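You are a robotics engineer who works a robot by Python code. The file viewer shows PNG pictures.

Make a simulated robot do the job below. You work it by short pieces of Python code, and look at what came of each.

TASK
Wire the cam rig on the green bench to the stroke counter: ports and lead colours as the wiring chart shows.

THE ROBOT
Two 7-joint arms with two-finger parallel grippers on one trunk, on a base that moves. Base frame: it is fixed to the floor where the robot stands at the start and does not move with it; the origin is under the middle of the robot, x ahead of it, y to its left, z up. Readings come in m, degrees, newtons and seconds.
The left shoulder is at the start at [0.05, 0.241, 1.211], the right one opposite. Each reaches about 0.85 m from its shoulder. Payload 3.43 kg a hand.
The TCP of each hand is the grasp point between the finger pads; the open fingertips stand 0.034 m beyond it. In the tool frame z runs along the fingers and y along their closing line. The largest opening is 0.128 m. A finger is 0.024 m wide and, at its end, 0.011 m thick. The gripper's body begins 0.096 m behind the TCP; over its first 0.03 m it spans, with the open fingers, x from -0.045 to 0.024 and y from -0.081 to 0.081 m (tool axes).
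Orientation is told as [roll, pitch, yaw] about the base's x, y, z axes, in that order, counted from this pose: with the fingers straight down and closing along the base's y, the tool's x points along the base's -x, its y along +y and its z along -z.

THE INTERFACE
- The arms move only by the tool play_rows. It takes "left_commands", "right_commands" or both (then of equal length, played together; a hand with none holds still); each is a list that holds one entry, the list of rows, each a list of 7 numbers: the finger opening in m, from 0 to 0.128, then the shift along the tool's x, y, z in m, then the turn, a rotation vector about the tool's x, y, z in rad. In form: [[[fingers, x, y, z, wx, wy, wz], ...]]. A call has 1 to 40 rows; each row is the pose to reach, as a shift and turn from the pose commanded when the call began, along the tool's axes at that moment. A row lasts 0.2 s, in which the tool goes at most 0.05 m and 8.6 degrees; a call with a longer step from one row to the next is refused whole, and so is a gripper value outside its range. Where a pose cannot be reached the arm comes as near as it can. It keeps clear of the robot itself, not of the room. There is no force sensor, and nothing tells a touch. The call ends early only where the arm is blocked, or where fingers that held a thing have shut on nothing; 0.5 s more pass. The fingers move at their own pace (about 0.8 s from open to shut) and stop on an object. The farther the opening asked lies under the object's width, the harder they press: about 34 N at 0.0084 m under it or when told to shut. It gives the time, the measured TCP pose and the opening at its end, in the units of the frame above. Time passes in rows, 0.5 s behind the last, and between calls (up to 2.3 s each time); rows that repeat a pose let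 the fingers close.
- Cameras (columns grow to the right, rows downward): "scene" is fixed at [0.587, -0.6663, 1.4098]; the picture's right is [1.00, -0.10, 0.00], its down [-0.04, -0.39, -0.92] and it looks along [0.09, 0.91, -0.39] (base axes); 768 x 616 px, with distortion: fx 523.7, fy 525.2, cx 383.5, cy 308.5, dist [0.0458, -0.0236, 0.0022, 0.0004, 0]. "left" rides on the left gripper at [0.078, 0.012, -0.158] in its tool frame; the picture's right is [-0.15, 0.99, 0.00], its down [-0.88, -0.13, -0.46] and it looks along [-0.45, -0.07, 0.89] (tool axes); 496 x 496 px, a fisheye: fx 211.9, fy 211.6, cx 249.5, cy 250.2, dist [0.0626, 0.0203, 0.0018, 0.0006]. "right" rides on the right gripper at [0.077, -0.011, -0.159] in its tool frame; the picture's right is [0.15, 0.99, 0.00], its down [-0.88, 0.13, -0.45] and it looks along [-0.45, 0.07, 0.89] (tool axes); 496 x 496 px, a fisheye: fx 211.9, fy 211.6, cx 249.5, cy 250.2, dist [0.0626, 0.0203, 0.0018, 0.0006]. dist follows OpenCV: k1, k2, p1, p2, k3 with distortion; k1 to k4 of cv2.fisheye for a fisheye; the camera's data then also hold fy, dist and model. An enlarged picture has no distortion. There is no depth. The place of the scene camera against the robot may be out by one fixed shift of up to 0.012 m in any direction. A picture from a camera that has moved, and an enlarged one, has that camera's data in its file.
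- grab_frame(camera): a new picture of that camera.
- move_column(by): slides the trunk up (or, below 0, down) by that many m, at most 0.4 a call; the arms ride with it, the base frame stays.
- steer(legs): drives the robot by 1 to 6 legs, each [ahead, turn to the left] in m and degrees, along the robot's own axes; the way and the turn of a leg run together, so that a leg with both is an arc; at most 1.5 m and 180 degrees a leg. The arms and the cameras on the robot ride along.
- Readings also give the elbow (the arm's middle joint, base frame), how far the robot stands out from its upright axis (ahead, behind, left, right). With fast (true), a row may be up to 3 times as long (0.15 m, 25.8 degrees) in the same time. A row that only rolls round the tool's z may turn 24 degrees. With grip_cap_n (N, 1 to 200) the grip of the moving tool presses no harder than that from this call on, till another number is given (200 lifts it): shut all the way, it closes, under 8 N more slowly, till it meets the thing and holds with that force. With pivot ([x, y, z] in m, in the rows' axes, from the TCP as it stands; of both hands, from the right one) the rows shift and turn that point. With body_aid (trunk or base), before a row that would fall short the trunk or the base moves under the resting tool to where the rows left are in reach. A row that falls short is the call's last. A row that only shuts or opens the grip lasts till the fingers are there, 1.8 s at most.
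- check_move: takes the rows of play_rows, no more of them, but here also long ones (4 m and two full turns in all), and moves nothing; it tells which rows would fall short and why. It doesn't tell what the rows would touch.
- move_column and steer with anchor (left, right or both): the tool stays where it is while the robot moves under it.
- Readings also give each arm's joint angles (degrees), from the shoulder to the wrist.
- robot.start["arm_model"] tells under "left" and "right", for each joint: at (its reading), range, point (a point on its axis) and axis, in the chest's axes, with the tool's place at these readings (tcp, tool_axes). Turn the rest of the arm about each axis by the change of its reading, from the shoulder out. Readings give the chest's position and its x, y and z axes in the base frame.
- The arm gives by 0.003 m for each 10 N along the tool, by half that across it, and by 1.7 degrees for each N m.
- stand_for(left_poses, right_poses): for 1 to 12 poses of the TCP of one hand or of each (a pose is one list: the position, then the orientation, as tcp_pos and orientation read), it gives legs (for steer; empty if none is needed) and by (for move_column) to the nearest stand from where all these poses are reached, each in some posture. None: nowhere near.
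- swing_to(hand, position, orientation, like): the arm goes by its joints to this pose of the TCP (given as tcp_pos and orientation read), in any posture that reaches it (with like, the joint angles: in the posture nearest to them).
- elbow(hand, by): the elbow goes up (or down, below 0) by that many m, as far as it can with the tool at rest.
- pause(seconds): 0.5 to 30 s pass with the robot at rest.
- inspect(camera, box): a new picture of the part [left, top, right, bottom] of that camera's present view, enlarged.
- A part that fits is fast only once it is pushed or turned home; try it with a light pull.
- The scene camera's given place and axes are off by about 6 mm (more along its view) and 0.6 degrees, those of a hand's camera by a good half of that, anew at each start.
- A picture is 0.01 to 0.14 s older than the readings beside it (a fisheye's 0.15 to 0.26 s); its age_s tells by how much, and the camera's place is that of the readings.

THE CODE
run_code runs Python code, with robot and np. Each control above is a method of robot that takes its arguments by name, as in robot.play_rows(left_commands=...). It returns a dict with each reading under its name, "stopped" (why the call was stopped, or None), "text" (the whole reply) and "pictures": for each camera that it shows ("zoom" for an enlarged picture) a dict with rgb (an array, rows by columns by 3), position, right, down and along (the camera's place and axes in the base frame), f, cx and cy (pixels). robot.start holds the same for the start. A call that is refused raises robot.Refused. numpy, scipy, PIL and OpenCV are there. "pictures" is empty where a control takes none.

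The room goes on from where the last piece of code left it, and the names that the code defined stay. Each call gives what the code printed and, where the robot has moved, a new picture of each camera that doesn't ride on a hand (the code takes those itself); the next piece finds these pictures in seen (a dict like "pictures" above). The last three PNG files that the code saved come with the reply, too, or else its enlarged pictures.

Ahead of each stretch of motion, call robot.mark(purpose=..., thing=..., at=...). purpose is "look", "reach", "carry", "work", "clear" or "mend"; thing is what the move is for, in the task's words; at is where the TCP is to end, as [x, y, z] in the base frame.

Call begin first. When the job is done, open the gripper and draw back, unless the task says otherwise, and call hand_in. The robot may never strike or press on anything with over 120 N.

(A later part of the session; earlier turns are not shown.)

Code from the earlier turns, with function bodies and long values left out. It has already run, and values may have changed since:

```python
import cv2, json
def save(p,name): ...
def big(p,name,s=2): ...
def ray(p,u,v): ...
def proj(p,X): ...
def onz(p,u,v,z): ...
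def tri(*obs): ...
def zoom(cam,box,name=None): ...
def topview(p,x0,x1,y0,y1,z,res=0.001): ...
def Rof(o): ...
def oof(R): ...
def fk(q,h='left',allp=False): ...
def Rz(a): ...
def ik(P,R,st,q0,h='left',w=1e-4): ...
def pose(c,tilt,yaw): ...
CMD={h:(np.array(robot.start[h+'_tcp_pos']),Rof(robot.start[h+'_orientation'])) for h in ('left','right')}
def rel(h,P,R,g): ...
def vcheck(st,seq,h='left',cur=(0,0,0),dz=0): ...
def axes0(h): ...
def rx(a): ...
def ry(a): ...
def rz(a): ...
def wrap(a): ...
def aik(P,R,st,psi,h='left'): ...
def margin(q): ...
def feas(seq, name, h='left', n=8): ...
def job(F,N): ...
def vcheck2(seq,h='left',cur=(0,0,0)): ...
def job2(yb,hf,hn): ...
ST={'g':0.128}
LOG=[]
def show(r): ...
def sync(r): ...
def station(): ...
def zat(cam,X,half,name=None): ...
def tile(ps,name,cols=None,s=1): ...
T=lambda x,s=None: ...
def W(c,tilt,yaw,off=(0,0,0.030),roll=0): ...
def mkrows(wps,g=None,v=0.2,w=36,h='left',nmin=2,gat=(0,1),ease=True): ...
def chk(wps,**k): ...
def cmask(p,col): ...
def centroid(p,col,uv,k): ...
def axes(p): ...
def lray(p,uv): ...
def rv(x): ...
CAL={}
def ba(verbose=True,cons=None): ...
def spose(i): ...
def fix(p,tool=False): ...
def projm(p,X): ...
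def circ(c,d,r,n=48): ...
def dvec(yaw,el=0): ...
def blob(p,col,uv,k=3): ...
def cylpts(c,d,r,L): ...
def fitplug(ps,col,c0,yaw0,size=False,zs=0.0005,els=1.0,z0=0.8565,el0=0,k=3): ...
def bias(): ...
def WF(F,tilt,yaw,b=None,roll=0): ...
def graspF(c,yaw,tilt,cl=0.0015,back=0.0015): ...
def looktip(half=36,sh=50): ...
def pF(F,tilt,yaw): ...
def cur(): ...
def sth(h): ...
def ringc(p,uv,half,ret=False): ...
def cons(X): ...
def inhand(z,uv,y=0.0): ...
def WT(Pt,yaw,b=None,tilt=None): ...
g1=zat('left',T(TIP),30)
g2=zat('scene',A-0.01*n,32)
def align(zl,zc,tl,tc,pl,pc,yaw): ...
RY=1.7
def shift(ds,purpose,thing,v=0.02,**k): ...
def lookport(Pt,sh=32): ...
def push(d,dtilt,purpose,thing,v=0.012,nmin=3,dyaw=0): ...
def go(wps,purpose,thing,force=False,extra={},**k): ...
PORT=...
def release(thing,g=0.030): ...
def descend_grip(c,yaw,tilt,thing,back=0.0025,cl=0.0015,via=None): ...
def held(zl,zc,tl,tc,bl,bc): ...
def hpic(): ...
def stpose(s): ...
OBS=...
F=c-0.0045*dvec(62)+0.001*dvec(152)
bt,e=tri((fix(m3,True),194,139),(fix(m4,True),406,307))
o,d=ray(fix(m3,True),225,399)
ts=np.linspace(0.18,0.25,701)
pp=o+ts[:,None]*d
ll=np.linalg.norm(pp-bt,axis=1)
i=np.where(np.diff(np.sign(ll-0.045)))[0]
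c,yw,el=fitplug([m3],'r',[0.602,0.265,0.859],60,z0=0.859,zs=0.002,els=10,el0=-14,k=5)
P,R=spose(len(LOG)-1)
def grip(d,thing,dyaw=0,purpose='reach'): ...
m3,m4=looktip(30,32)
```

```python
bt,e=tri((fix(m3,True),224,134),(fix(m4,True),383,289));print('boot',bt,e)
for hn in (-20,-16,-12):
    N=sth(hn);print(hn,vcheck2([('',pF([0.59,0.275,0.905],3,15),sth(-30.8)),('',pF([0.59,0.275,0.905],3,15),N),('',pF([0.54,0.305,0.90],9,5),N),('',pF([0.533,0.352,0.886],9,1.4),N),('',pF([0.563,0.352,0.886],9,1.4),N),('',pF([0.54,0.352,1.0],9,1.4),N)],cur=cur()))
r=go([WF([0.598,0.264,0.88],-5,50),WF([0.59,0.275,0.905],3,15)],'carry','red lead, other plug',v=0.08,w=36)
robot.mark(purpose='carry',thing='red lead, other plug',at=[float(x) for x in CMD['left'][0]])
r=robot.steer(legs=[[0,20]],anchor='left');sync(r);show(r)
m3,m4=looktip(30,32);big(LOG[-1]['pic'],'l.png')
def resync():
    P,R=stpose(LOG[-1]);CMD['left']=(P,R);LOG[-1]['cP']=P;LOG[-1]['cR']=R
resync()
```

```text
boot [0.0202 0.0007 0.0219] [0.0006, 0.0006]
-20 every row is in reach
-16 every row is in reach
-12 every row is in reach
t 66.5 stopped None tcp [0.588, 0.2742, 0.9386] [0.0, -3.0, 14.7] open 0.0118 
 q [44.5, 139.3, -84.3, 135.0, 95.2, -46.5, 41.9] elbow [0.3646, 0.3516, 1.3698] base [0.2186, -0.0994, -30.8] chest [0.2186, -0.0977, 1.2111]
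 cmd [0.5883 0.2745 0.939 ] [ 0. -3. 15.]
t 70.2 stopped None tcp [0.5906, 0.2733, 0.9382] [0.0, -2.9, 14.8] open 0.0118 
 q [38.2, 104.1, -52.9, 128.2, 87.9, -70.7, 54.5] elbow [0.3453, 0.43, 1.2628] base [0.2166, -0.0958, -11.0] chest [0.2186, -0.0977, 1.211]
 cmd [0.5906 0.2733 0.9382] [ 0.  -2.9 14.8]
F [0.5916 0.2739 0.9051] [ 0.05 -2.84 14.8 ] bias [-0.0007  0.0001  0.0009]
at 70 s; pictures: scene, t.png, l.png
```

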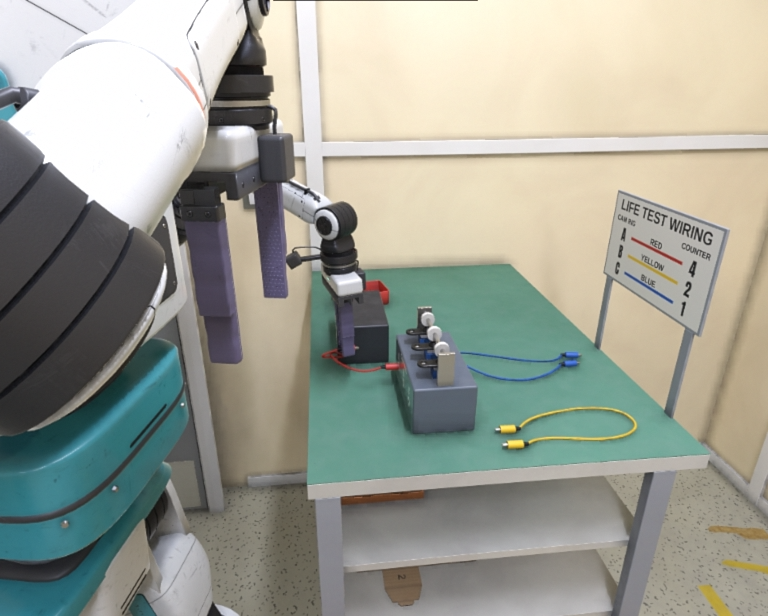

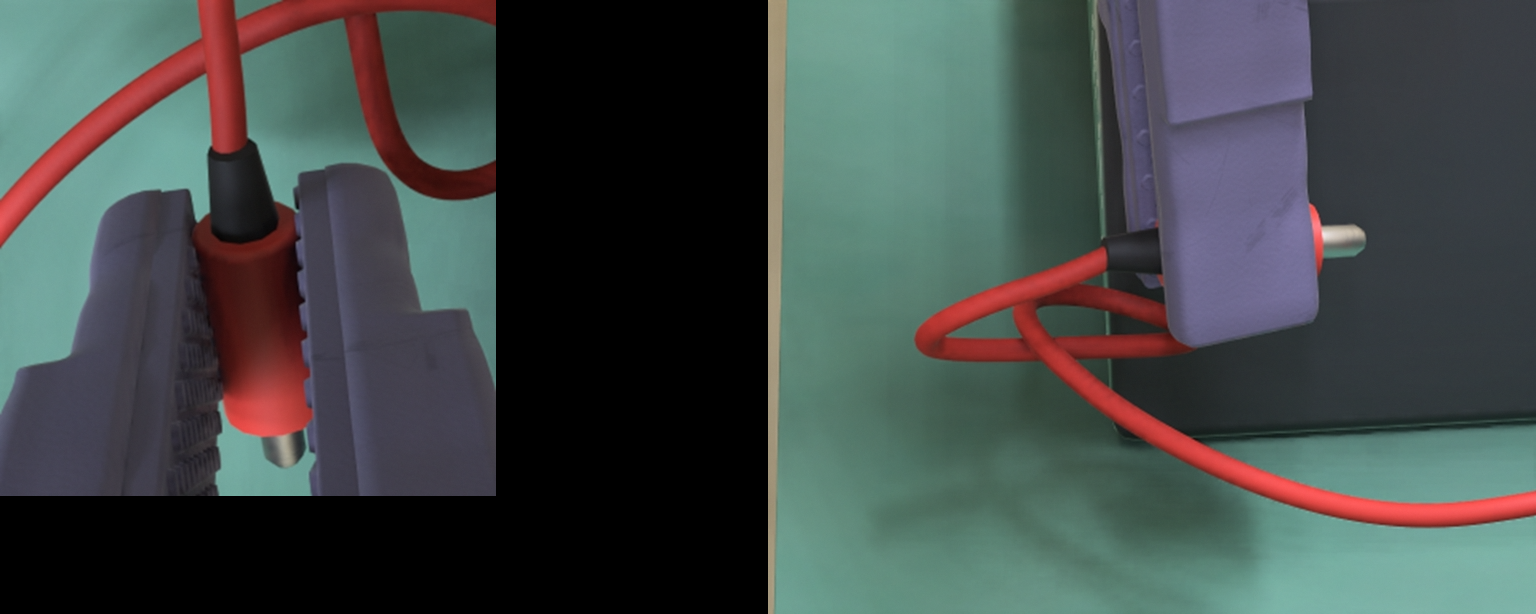

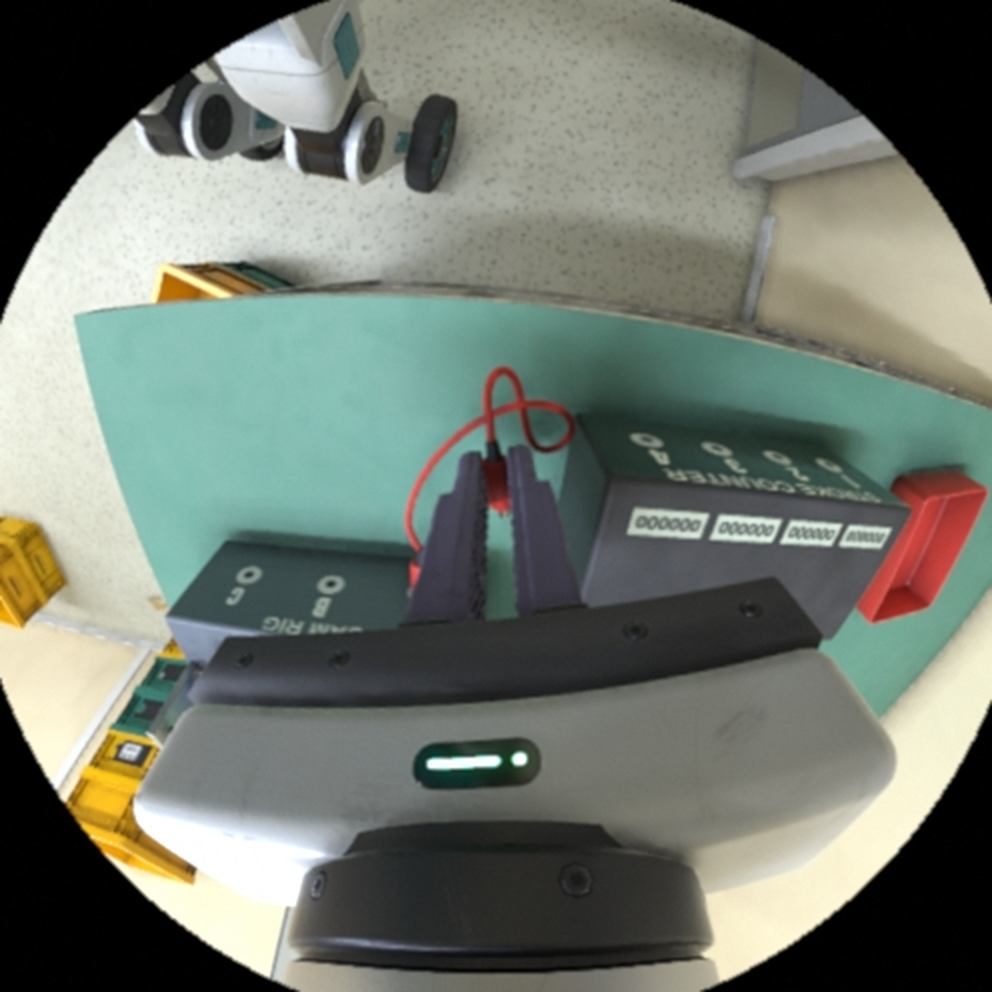

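```python
TIP,TILT=held(m3,m4,(285,460),(596,239),(233,150),(336,256))
r=go([WF([0.555,0.283,0.905],6,8),WF([0.533,0.312,0.90],8,3)],'carry','red lead, other plug',v=0.06)
m3,m4=looktip(30,32);big(LOG[-1]['pic'],'l.png');zoom('scene',[280,310,420,420],'s.png')
```

```text
tip [-0.0247 -0.0002  0.0298] [0.0001, 0.0001] boot [0.0199 0.0001 0.0227] [0.0003, 0.0003] len 0.0451 tilt needed 9.0 yaw -0.4
t 72.3 stopped None tcp [0.528, 0.3126, 0.9352] [0.0, -7.9, 3.0] open 0.0118 
 q [39.9, 124.4, -69.5, 137.0, 86.3, -48.6, 34.5] elbow [0.2686, 0.4079, 1.3368] base [0.2166, -0.0958, -11.0] chest [0.2186, -0.0977, 1.211]
 cmd [0.5283 0.3118 0.9337] [ 0. -8.  3.]
F [0.5329 0.3125 0.9012] [ 0.01 -7.91  2.99] bias [-0.0001  0.0005  0.0012]
at 73 s; pictures: scene, t.png, l.png, s.png
```

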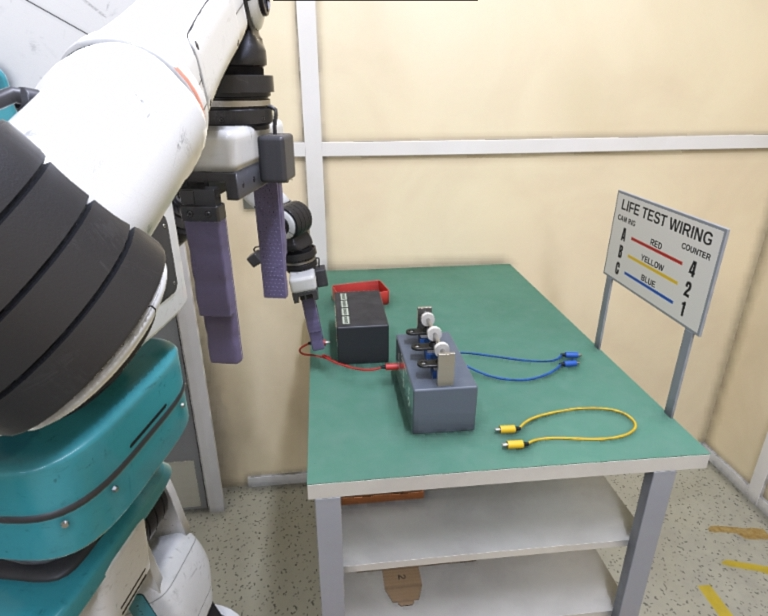

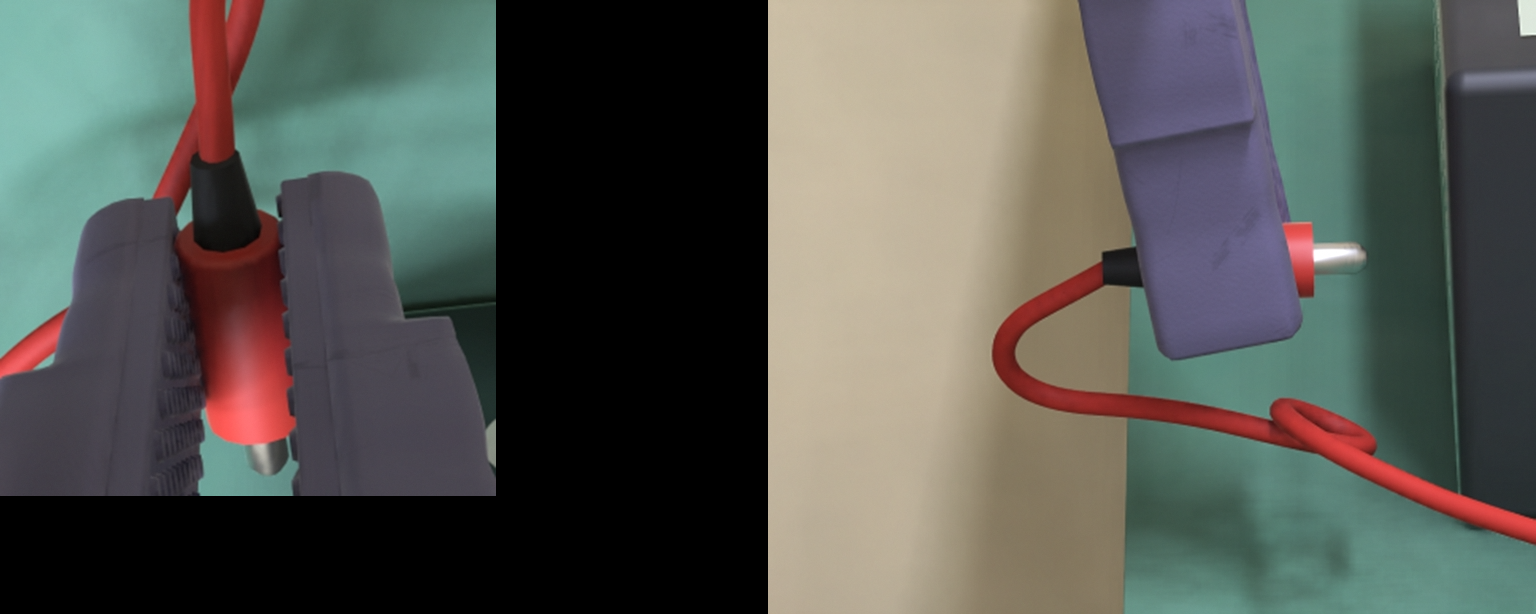

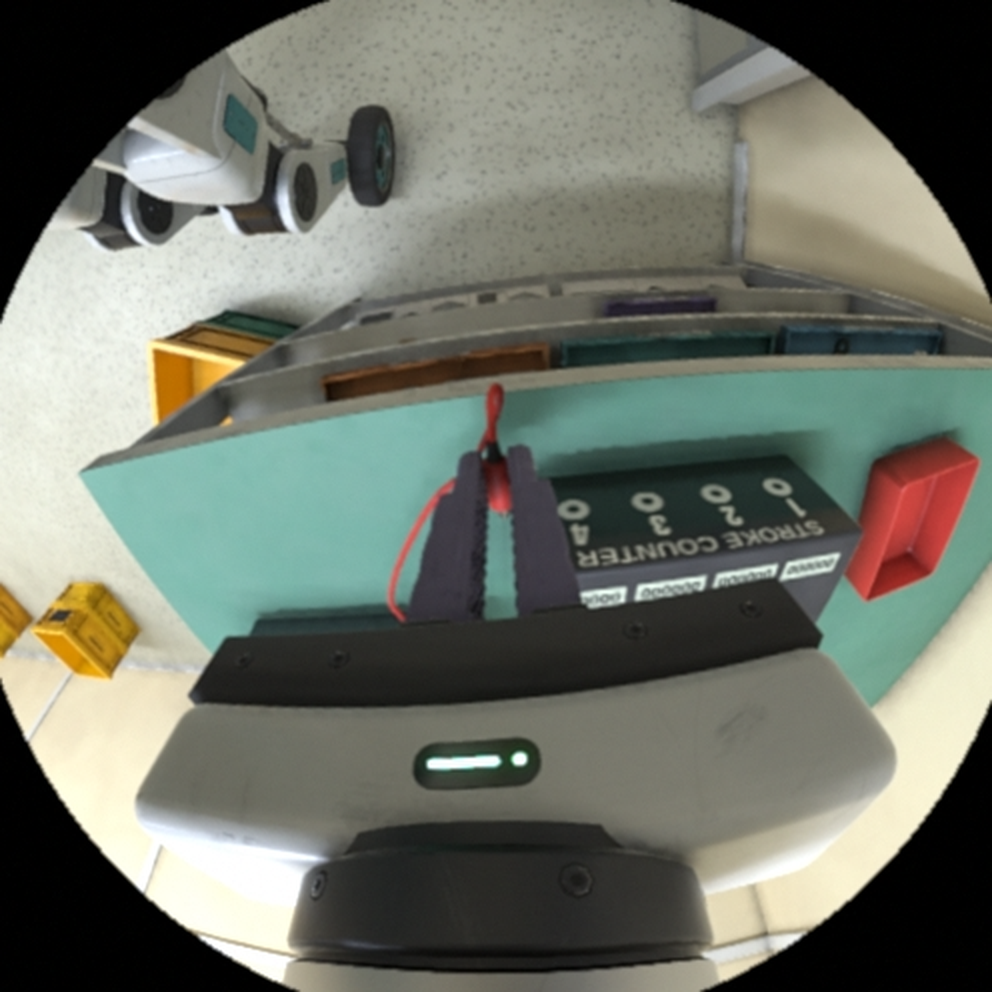

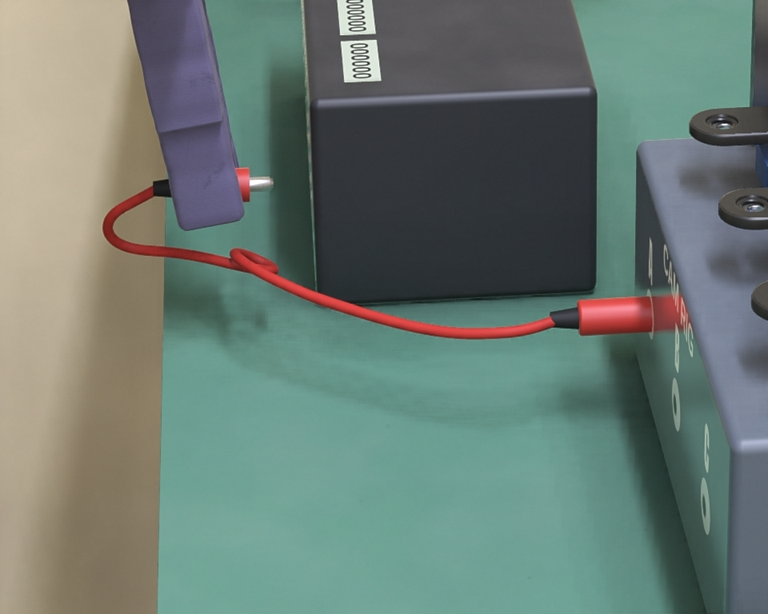

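```python
q1=zoom('left',[270,195,410,305]);q1.update(cam='left',st=len(LOG)-1);tile([q1],'u.png',s=2)
for k in '321':
    uv=proj(fix(q1),PORT[k]);OBS.append((q1,k,ringc(q1,uv,(44,30)),0.0003))
print(proj(fix(q1),PORT['4']))
ba(cons=cons);X=CAL['X'];dd=X['1']-X['4'];CY=np.degrees(np.arctan2(-dd[0],dd[1]));print('cnt yaw',CY)
TIP,TILT=held(m3,m4,(268,468),(596,257),(216,161),(335,269))
```

```text
[162.138  249.7571] [161.2 251.9] [49.5 28. ]
[277.6706 237.2918] [275.8 240.1] [52.75 27.5 ]
[396.2556 224.7154] [392.  228.1] [57.25 27.  ]
[ 48.4699 262.0893]
hand [ 0.0046  0.0001 -0.0027] [-0.1769 -0.077   0.0983] scene [-0.0058  0.0043 -0.0018] [-0.3474  0.0116  0.3581] ft [-0.0002  0.001   0.    ]
[('r2', 'l', 1, np.float64(0.8)), ('c2', 's', None, np.float64(1.8)), ('y2', 'l', 6, np.float64(1.7))]
1 [0.5674 0.4835 0.8912] [0.7 1.2 1.3]
2 [0.5682 0.4397 0.8912] [0.7 1.  1.3]
3 [0.5691 0.3958 0.8912] [0.7 0.8 1.3]
4 [0.57   0.3519 0.8912] [0.7 0.6 1.3]
A [0.6913 0.2348 0.8902] [0.6 0.4 0.8]
B [0.6932 0.1731 0.8902] [0.5 0.4 0.8]
C [0.695  0.1113 0.8902] [0.5 0.4 0.8]
b1 [1.0816 0.3124 0.8557] [0.9 0.8 0.9]
b2 [1.0757 0.2726 0.8557] [0.8 0.7 0.9]
c1 [ 0.5222 -0.0317  0.8491] [1.  1.1 1. ]
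c2 [ 1.1709 -0.0135  0.8491] [1.9 1.3 1. ]
d1a [0.5818 0.5048 0.9399] [0.9 1.5 1.3]
d1b [0.5959 0.5053 0.9399] [0.9 1.5 1.3]
d4a [0.5852 0.334  0.9399] [0.7 0.9 1.3]
d4b [0.5993 0.3345 0.9399] [0.8 0.9 1.3]
r1 [1.0565 0.1986 0.8571] [0.8 0.7 1. ]
r2 [1.0294 0.1674 0.8557] [0.6 0.6 0.9]
y1 [0.8608 0.0655 0.8555] [0.6 0.6 0.9]
y2 [0.8609 0.0245 0.8555] [0.6 0.6 0.9]
last station [0.5282 0.3121 0.9348] [ 0.0006 -7.9022  3.0016] minus cmd [-0.0001  0.0004  0.0011]
cnt yaw 1.1440220334309041
tip [-0.0247 -0.0002  0.0298] [0.0001, 0.0001] boot [0.0194 0.     0.0228] [0.0002, 0.0002] len 0.0446 tilt needed 9.0 yaw -0.3
at 73 s; pictures: u.png
```

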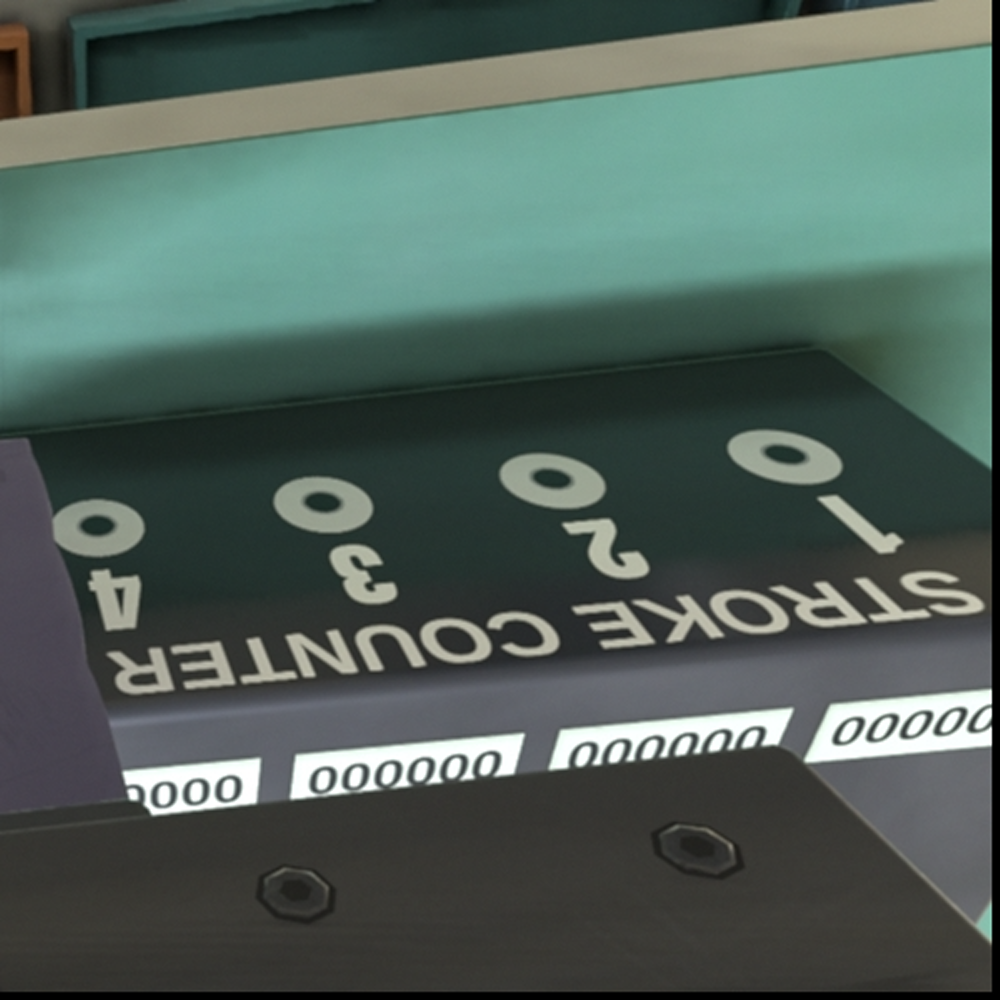

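```python
CY=1.2;n=dvec(CY);P4=CAL['X']['4'].copy();P4[2]=0.8905
r=go([WT(P4-0.007*n,CY,[0,0.0003,0.0008])],'carry','red lead, other plug',v=0.05)
s1,s2=lookport(P4,24);big(LOG[-1]['pic'],'l.png');zoom('scene',[280,310,420,420],'s.png')
```

```text
t 74.6 stopped None tcp [0.5339, 0.3509, 0.9152] [-0.1, -9.2, 1.1] open 0.0118 
 q [39.5, 124.0, -75.4, 130.1, 87.9, -42.5, 24.1] elbow [0.2689, 0.4107, 1.3343] base [0.2166, -0.0958, -11.0] chest [0.2186, -0.0977, 1.211]
 cmd [0.534  0.3511 0.9153] [ 0.  -9.   1.2]
tip [0.5626 0.351  0.8892] tip-port [-7.4096 -0.9264 -1.2934] tip-cmd [-0.4111 -0.4798 -0.4934] [-0.09 -9.15  1.1 ]
at 75 s; pictures: scene, t.png, l.png, s.png
```

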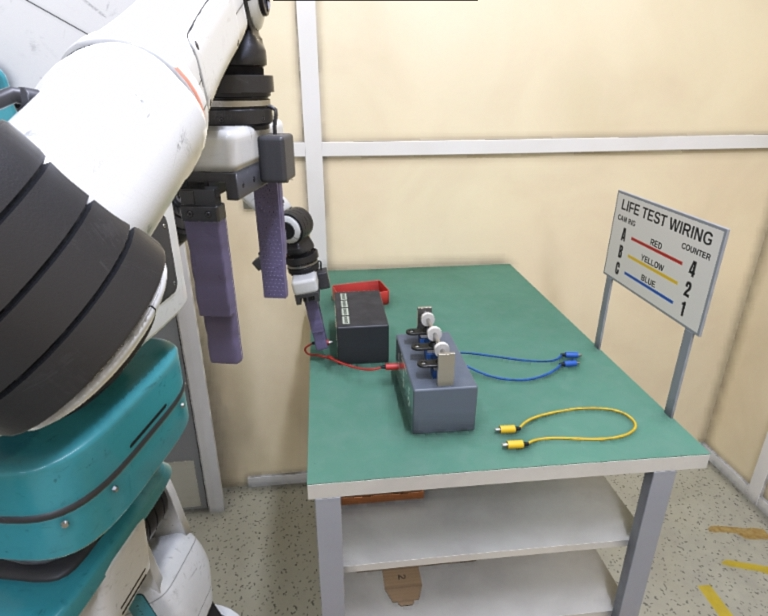

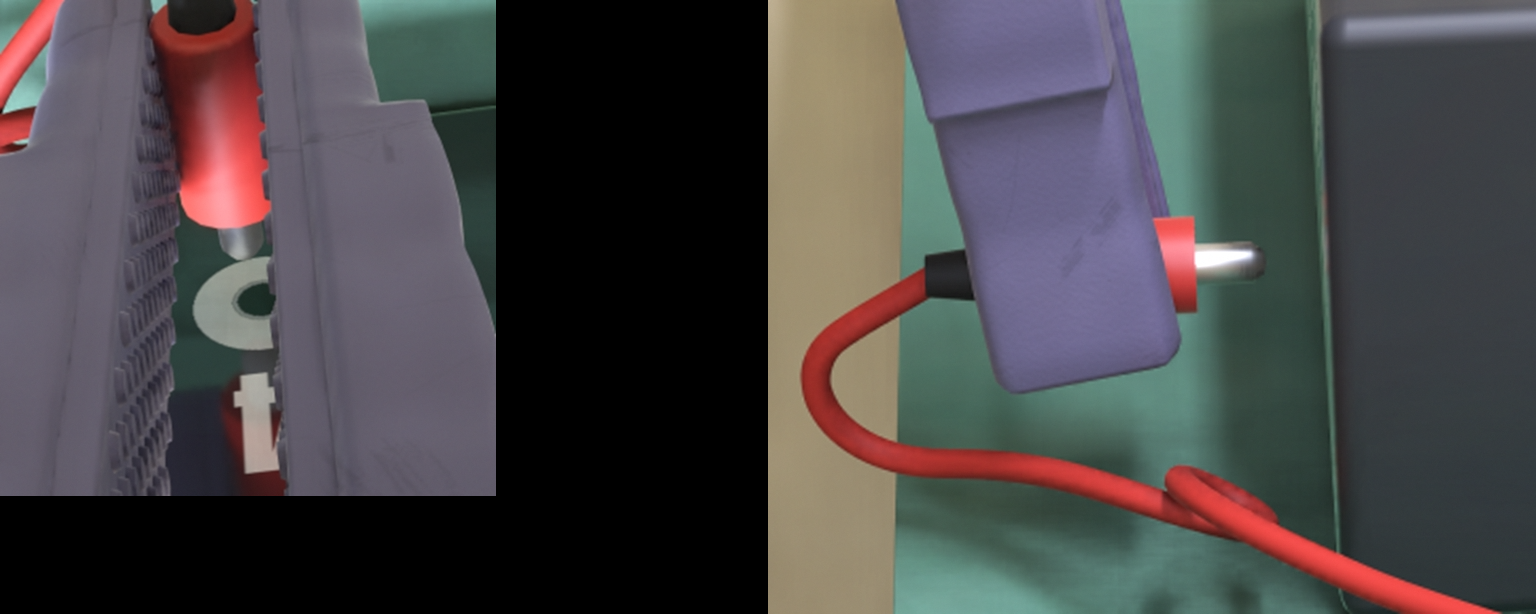

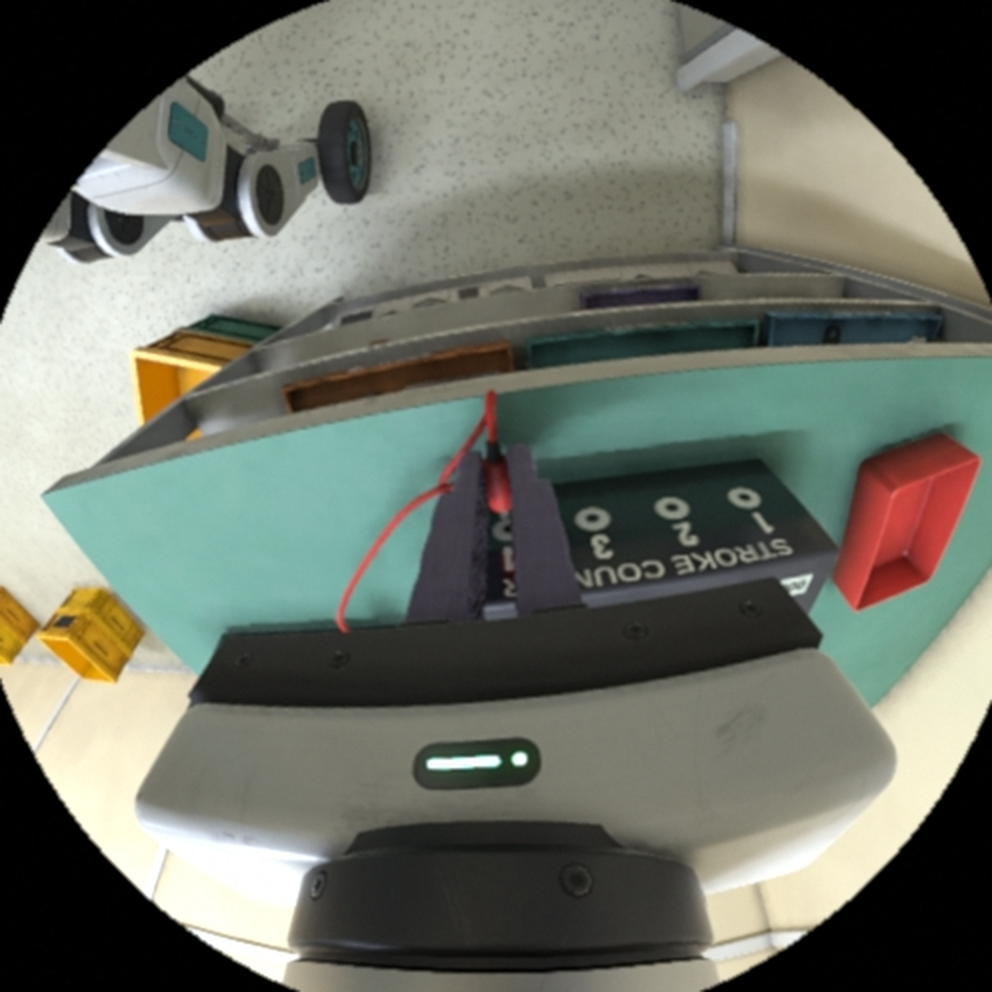

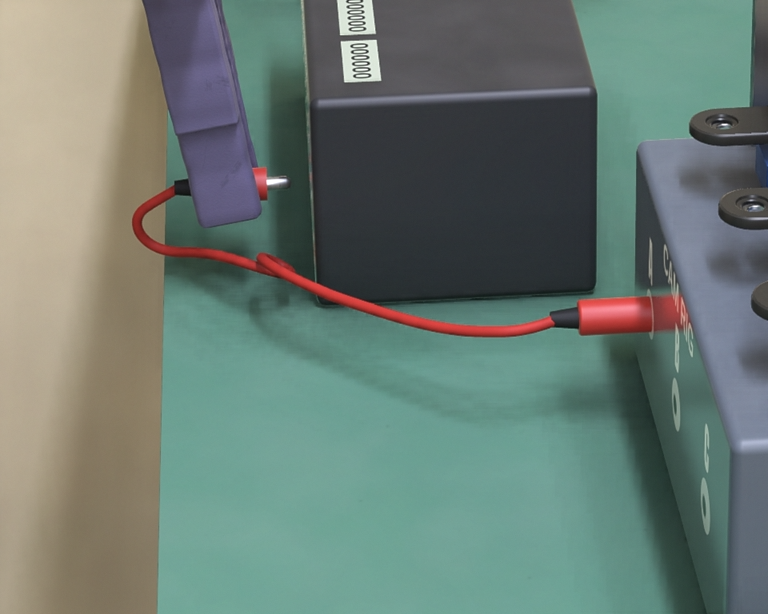

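```python
def alignc(zl,zc,tl,tc,pl,fc,yaw):
    t,e1=tri((fix(zl),*tl),(fix(zc),*tc));P,R=spose(zl['st']);n=dvec(yaw)
    o,d=ray(fix(zc),*fc);f=o+d*(t[1]-o[1])/d[1]
    o,d=ray(fix(zl),*pl);p=o+d*((f-o)@n)/(d@n)
    print('tip',t,e1,'in tool',R.T@(t-P),'port',p,'port-tip (along,left,up) mm',(Rz(yaw).T@(p-t)*1000).round(2));return p-t
q2=zoom('left',[280,205,390,305]);q2.update(cam='left',st=len(LOG)-1)
for k in '321':
    uv=proj(fix(q2),CAL['X'][k]);OBS.append((q2,k,ringc(q2,uv,(50,34)),0.0003))
ba(False,cons);print({k:CAL['X'][k] for k in '1234'})
d=alignc(s1,s2,(242,253),(496,259),(259,299),(553,257),CY)
P,R=spose(len(LOG)-1);print('model',Rz(CY).T@(CAL['X']['4']-P-R@TIP)*1000,proj(fix(s1),CAL['X']['4']),proj(fix(s2),CAL['X']['4']))
def crop(p,c,h=60,s=5):
    a=np.asarray(p['rgb']).astype(np.uint8)[c[1]-h:c[1]+h,c[0]-h:c[0]+h];a=cv2.resize(a,None,fx=s,fy=s,interpolation=cv2.INTER_CUBIC)
    for i in range(0,2*h,20): cv2.putText(a,str(c[0]-h+i),(i*s,10),0,0.35,(255,255,0),1);cv2.line(a,(i*s,0),(i*s,16),(255,255,0),1);cv2.putText(a,str(c[1]-h+i),(0,i*s),0,0.35,(255,255,0),1)
    return a
tile([crop(s1,(250,280)),crop(s2,(520,260))],'t.png')
```

```text
[ 61.1149 262.3063] [ 63.5 261.8] [67.5 42.5]
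[224.0439 241.2504] [225.8 241.8] [72.25 42.25]
[391.3683 219.6716] [391.9 221.3] [78.75 41.25]
{'1': array([0.5677, 0.4838, 0.8909]), '2': array([0.5685, 0.44  , 0.8909]), '3': array([0.5693, 0.3961, 0.8909]), '4': array([0.5702, 0.3522, 0.8909])}
tip [0.5626 0.3508 0.8897] [0.0003, 0.0003] in tool [-0.0249 -0.0002  0.0293] port [0.5704 0.3519 0.8893] port-tip (along,left,up) mm [ 7.88  1.   -0.43]
model [7.768  1.3029 1.7405] [261.755  305.4574] [550.8182 245.2884]
at 75 s; pictures: t.png
```

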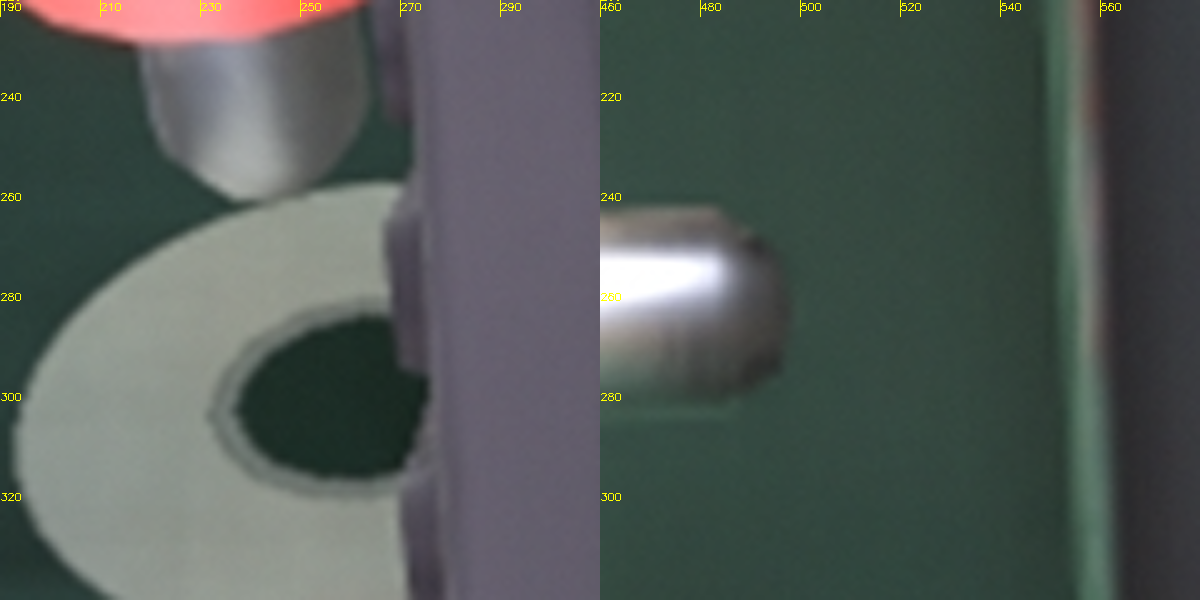

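```python
def gapm(zl,zc,tl,tc,pl,fc,yaw):
    t,e1=tri((fix(zl),*tl),(fix(zc),*tc));n=dvec(yaw);out=[]
    for l,c in ((tl,tc),(pl,fc)):
        o,d=ray(fix(zc),*c);f=o+d*(t[1]-o[1])/d[1];o,d=ray(fix(zl),*l);out.append(o+d*((f-o)@n)/(d@n))
    print(out,(Rz(yaw).T@(out[1]-out[0])*1000).round(2))
gapm(g1,g2,(237,260),(434,270),(252,325),(509,267),RY)
gapm(s1,s2,(242,254),(497.5,261),(260,300),(556.5,257),CY)
s3=zat('scene',P4,16)
uv=proj(fix(s3),P4);print(uv,[proj(fix(s3),P4+[0,0,z]) for z in (0.0105,-0.0105)])
a=np.asarray(s3['rgb']).astype(np.uint8)[100:520,int(uv[0])-30:int(uv[0])+30];a=cv2.resize(a,None,fx=10,fy=2,interpolation=cv2.INTER_CUBIC);a=np.clip(a*1.8,0,255).astype(np.uint8)
tile([a,crop(g1,(250,295)),crop(g2,(470,268))],'t.png')
```

```text
[array([0.6788, 0.234 , 0.8903]), array([0.6912, 0.2347, 0.8901])] [12.39  0.34 -0.23]
[array([0.563 , 0.3506, 0.8889]), array([0.5709, 0.352 , 0.889 ])] [7.92 1.24 0.04]
[470.8187 256.4383] [array([468.0049, 186.2746]), array([473.6117, 326.083 ])]
at 75 s; pictures: t.png
```

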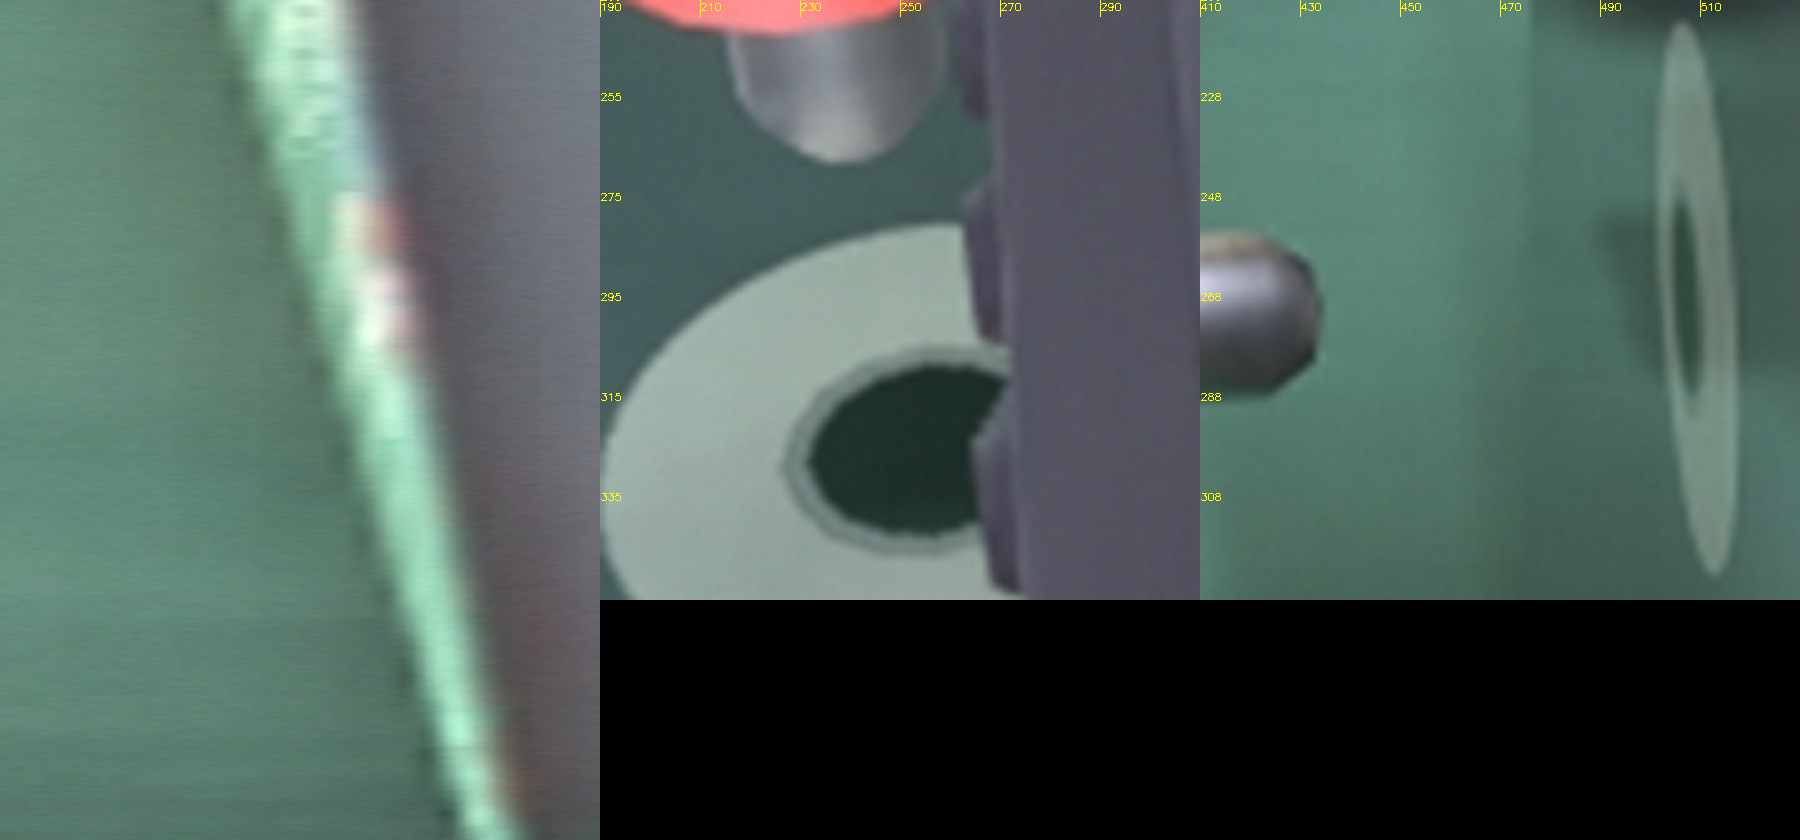

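```python
def insert(gap,left,up,yaw,thing,depth=0.0135,dt=1.0,dtilt0=0):
    n=dvec(yaw);P,R=CMD['left'];t=P+R@TIP+left*dvec(yaw+90)+[0,0,up];o=oof(R)
    R1=Rof([o[0],o[1]-dtilt0,o[2]]);R2=Rof([o[0],o[1]-dtilt0-dt,o[2]])
    return go([(t+n*max(gap-0.003,0.001)-R1@TIP,R1),(t+n*(gap+0.003)-R1@TIP,R1),(t+n*(gap+depth)-R2@TIP,R2)],'work',thing,v=0.018)
r=insert(0.0079,0.0012,0.0002,CY,'red lead plug into counter port 4')
s1,s2=lookport(P4,24)
```

```text
t 76.7 stopped None tcp [0.5503, 0.3527, 0.9148] [0.2, -9.1, 1.2] open 0.0118 
 q [39.0, 121.1, -72.6, 127.6, 88.4, -45.0, 24.9] elbow [0.2804, 0.4183, 1.3259] base [0.2166, -0.0958, -11.0] chest [0.2171, -0.0969, 1.2107]
 cmd [0.5549 0.3527 0.915 ] [  0.  -10.    1.2]
tip [0.5788 0.3526 0.8895] tip-port [ 8.7555  0.6199 -1.0234] tip-cmd [-5.6162 -0.5814 -0.4234] [ 0.16 -9.04  1.19]
at 77 s; pictures: scene, t.png
```

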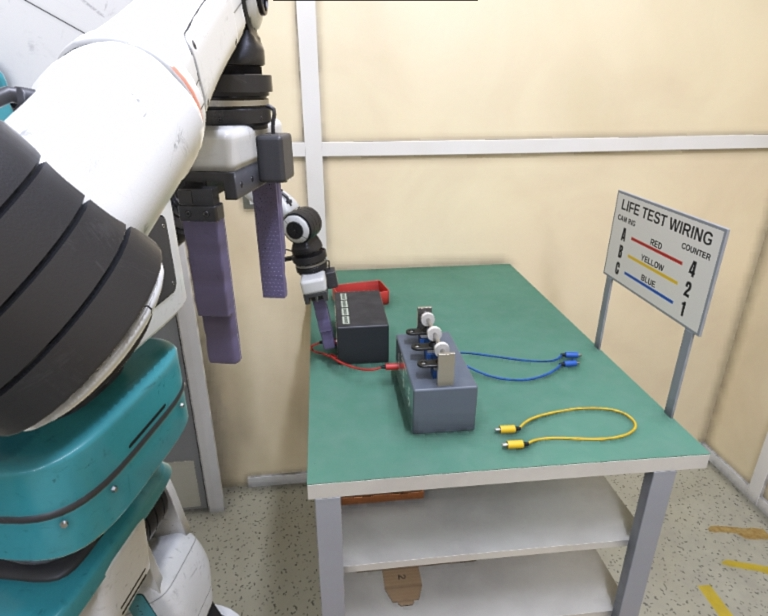

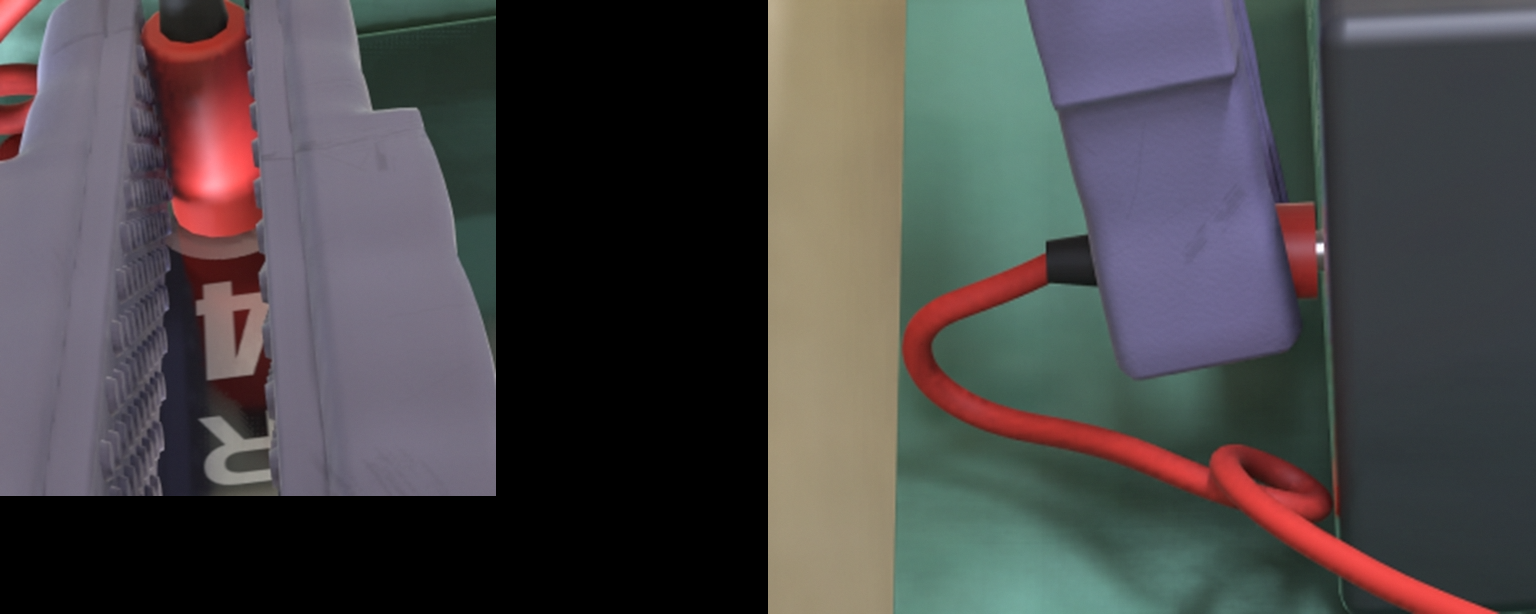

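```python
r=push(0.0028*n+[0,0,0.0003],0,'work','red lead plug into counter port 4',nmin=2)
s1,s2=lookport(P4,24)
```

```text
t 77.2 stopped None tcp [0.5512, 0.3513, 0.9152] [0.1, -9.0, 1.3] open 0.0118 
 q [39.1, 121.0, -72.5, 127.5, 88.4, -45.1, 24.9] elbow [0.2804, 0.4183, 1.3259] base [0.2166, -0.0958, -10.9] chest [0.217, -0.0969, 1.2107]
 cmd [0.5577 0.3528 0.9153] [  0.  -10.    1.2]
tip [0.5796 0.3524 0.8895] tip-port [ 9.569   0.452  -1.0111] tip-cmd [-7.6021 -0.808  -0.7111] [ 0.14 -9.01  1.35]
at 77 s; pictures: scene, t.png
```

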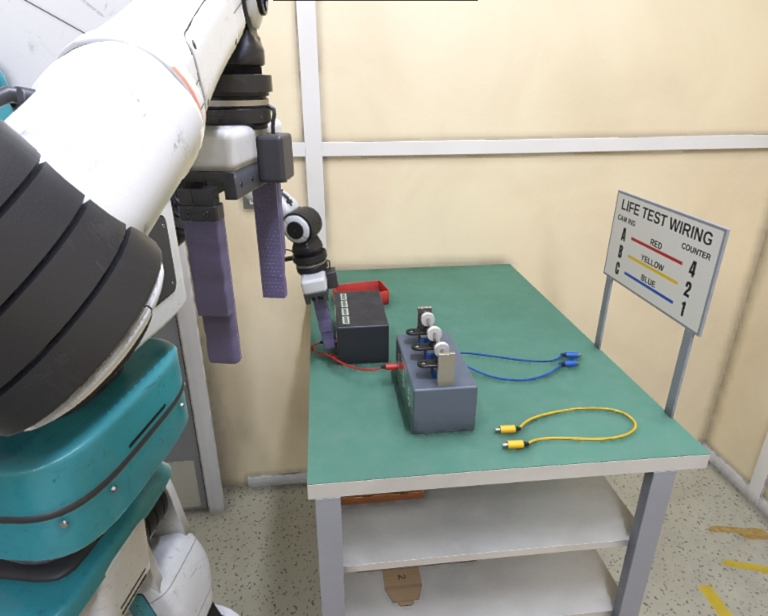

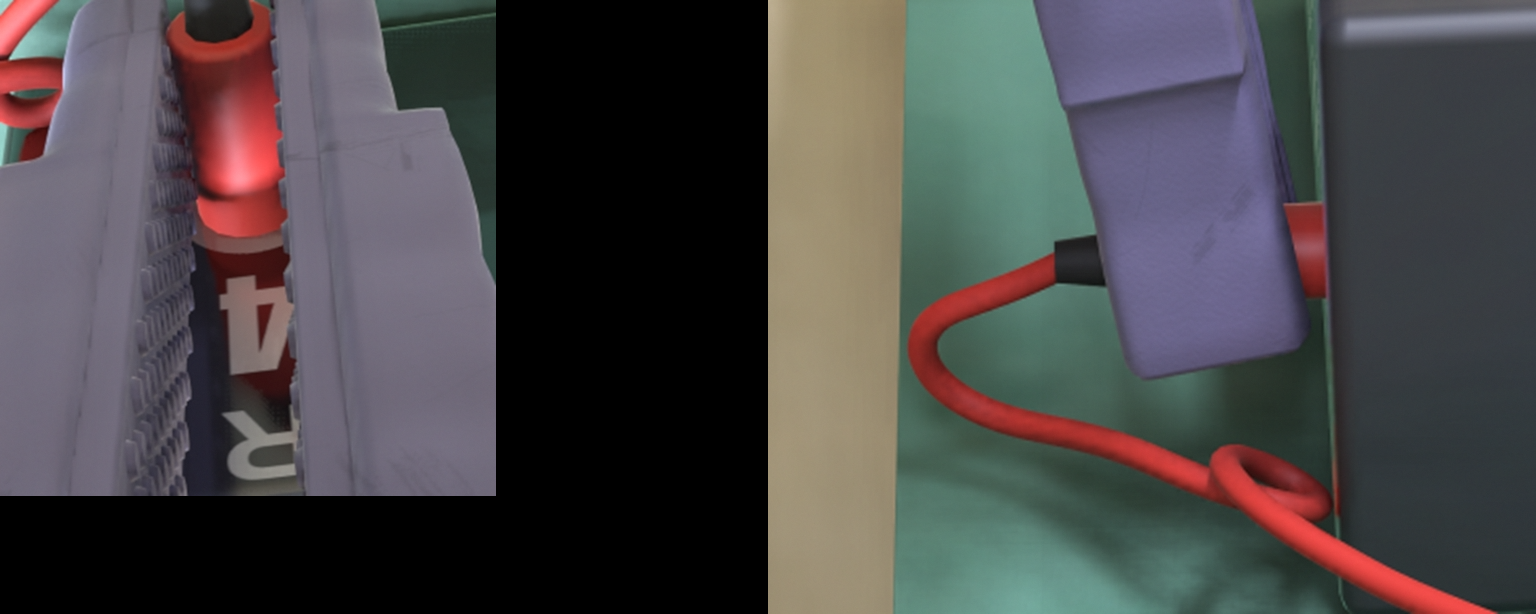

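```python
r=push(-0.0085*n+[0,0,-0.0002],-0.7,'work','red lead plug in counter port 4, light pull',v=0.02,nmin=2)
s1,s2=lookport(P4,24)
for hn in (-31,-34,-37):
    N=sth(hn);M=sth(-11)
    yel=[('',pF([0.548,0.352,0.98],5,-10),M),('',pF([0.62,0.32,1.05],0,-90),M),('',pF([0.8,0.1,1.04],0,-150),N),('y1',pF([0.863,0.0655,0.851],0,-181.5),N),('',pF([0.84,0.04,0.95],0,-140),N),('',pF([0.69,0.04,0.95],0,-40),N),('B',pF([0.655,0.173,0.886],0,0),N),('',pF([0.69,0.1,1.03],0,-70),N),('y2',pF([0.862,0.025,0.851],0,-182),N)]
    print(hn,vcheck2(yel,cur=cur()))
    if hn==-34: feas(yel+yel[-1:],'f0.png')
```

```text
t 78.2 stopped None tcp [0.5511, 0.3514, 0.9151] [0.0, -9.5, 1.2] open 0.0118 
 q [39.1, 121.5, -72.9, 127.8, 88.4, -44.3, 24.7] elbow [0.2802, 0.4164, 1.3257] base [0.2168, -0.0958, -11.0] chest [0.2178, -0.0961, 1.2109]
 cmd [0.5495 0.3526 0.9154] [ 0.  -9.3  1.2]
tip [0.5802 0.3521 0.8892] tip-port [10.2035  0.1648 -1.2806] tip-cmd [ 1.5306 -0.9171 -0.7806] [ 0.06 -9.42  1.21]
-31 every row is in reach
-34 every row is in reach
-37 every row is in reach
at 78 s; pictures: scene, t.png, f0.png
```

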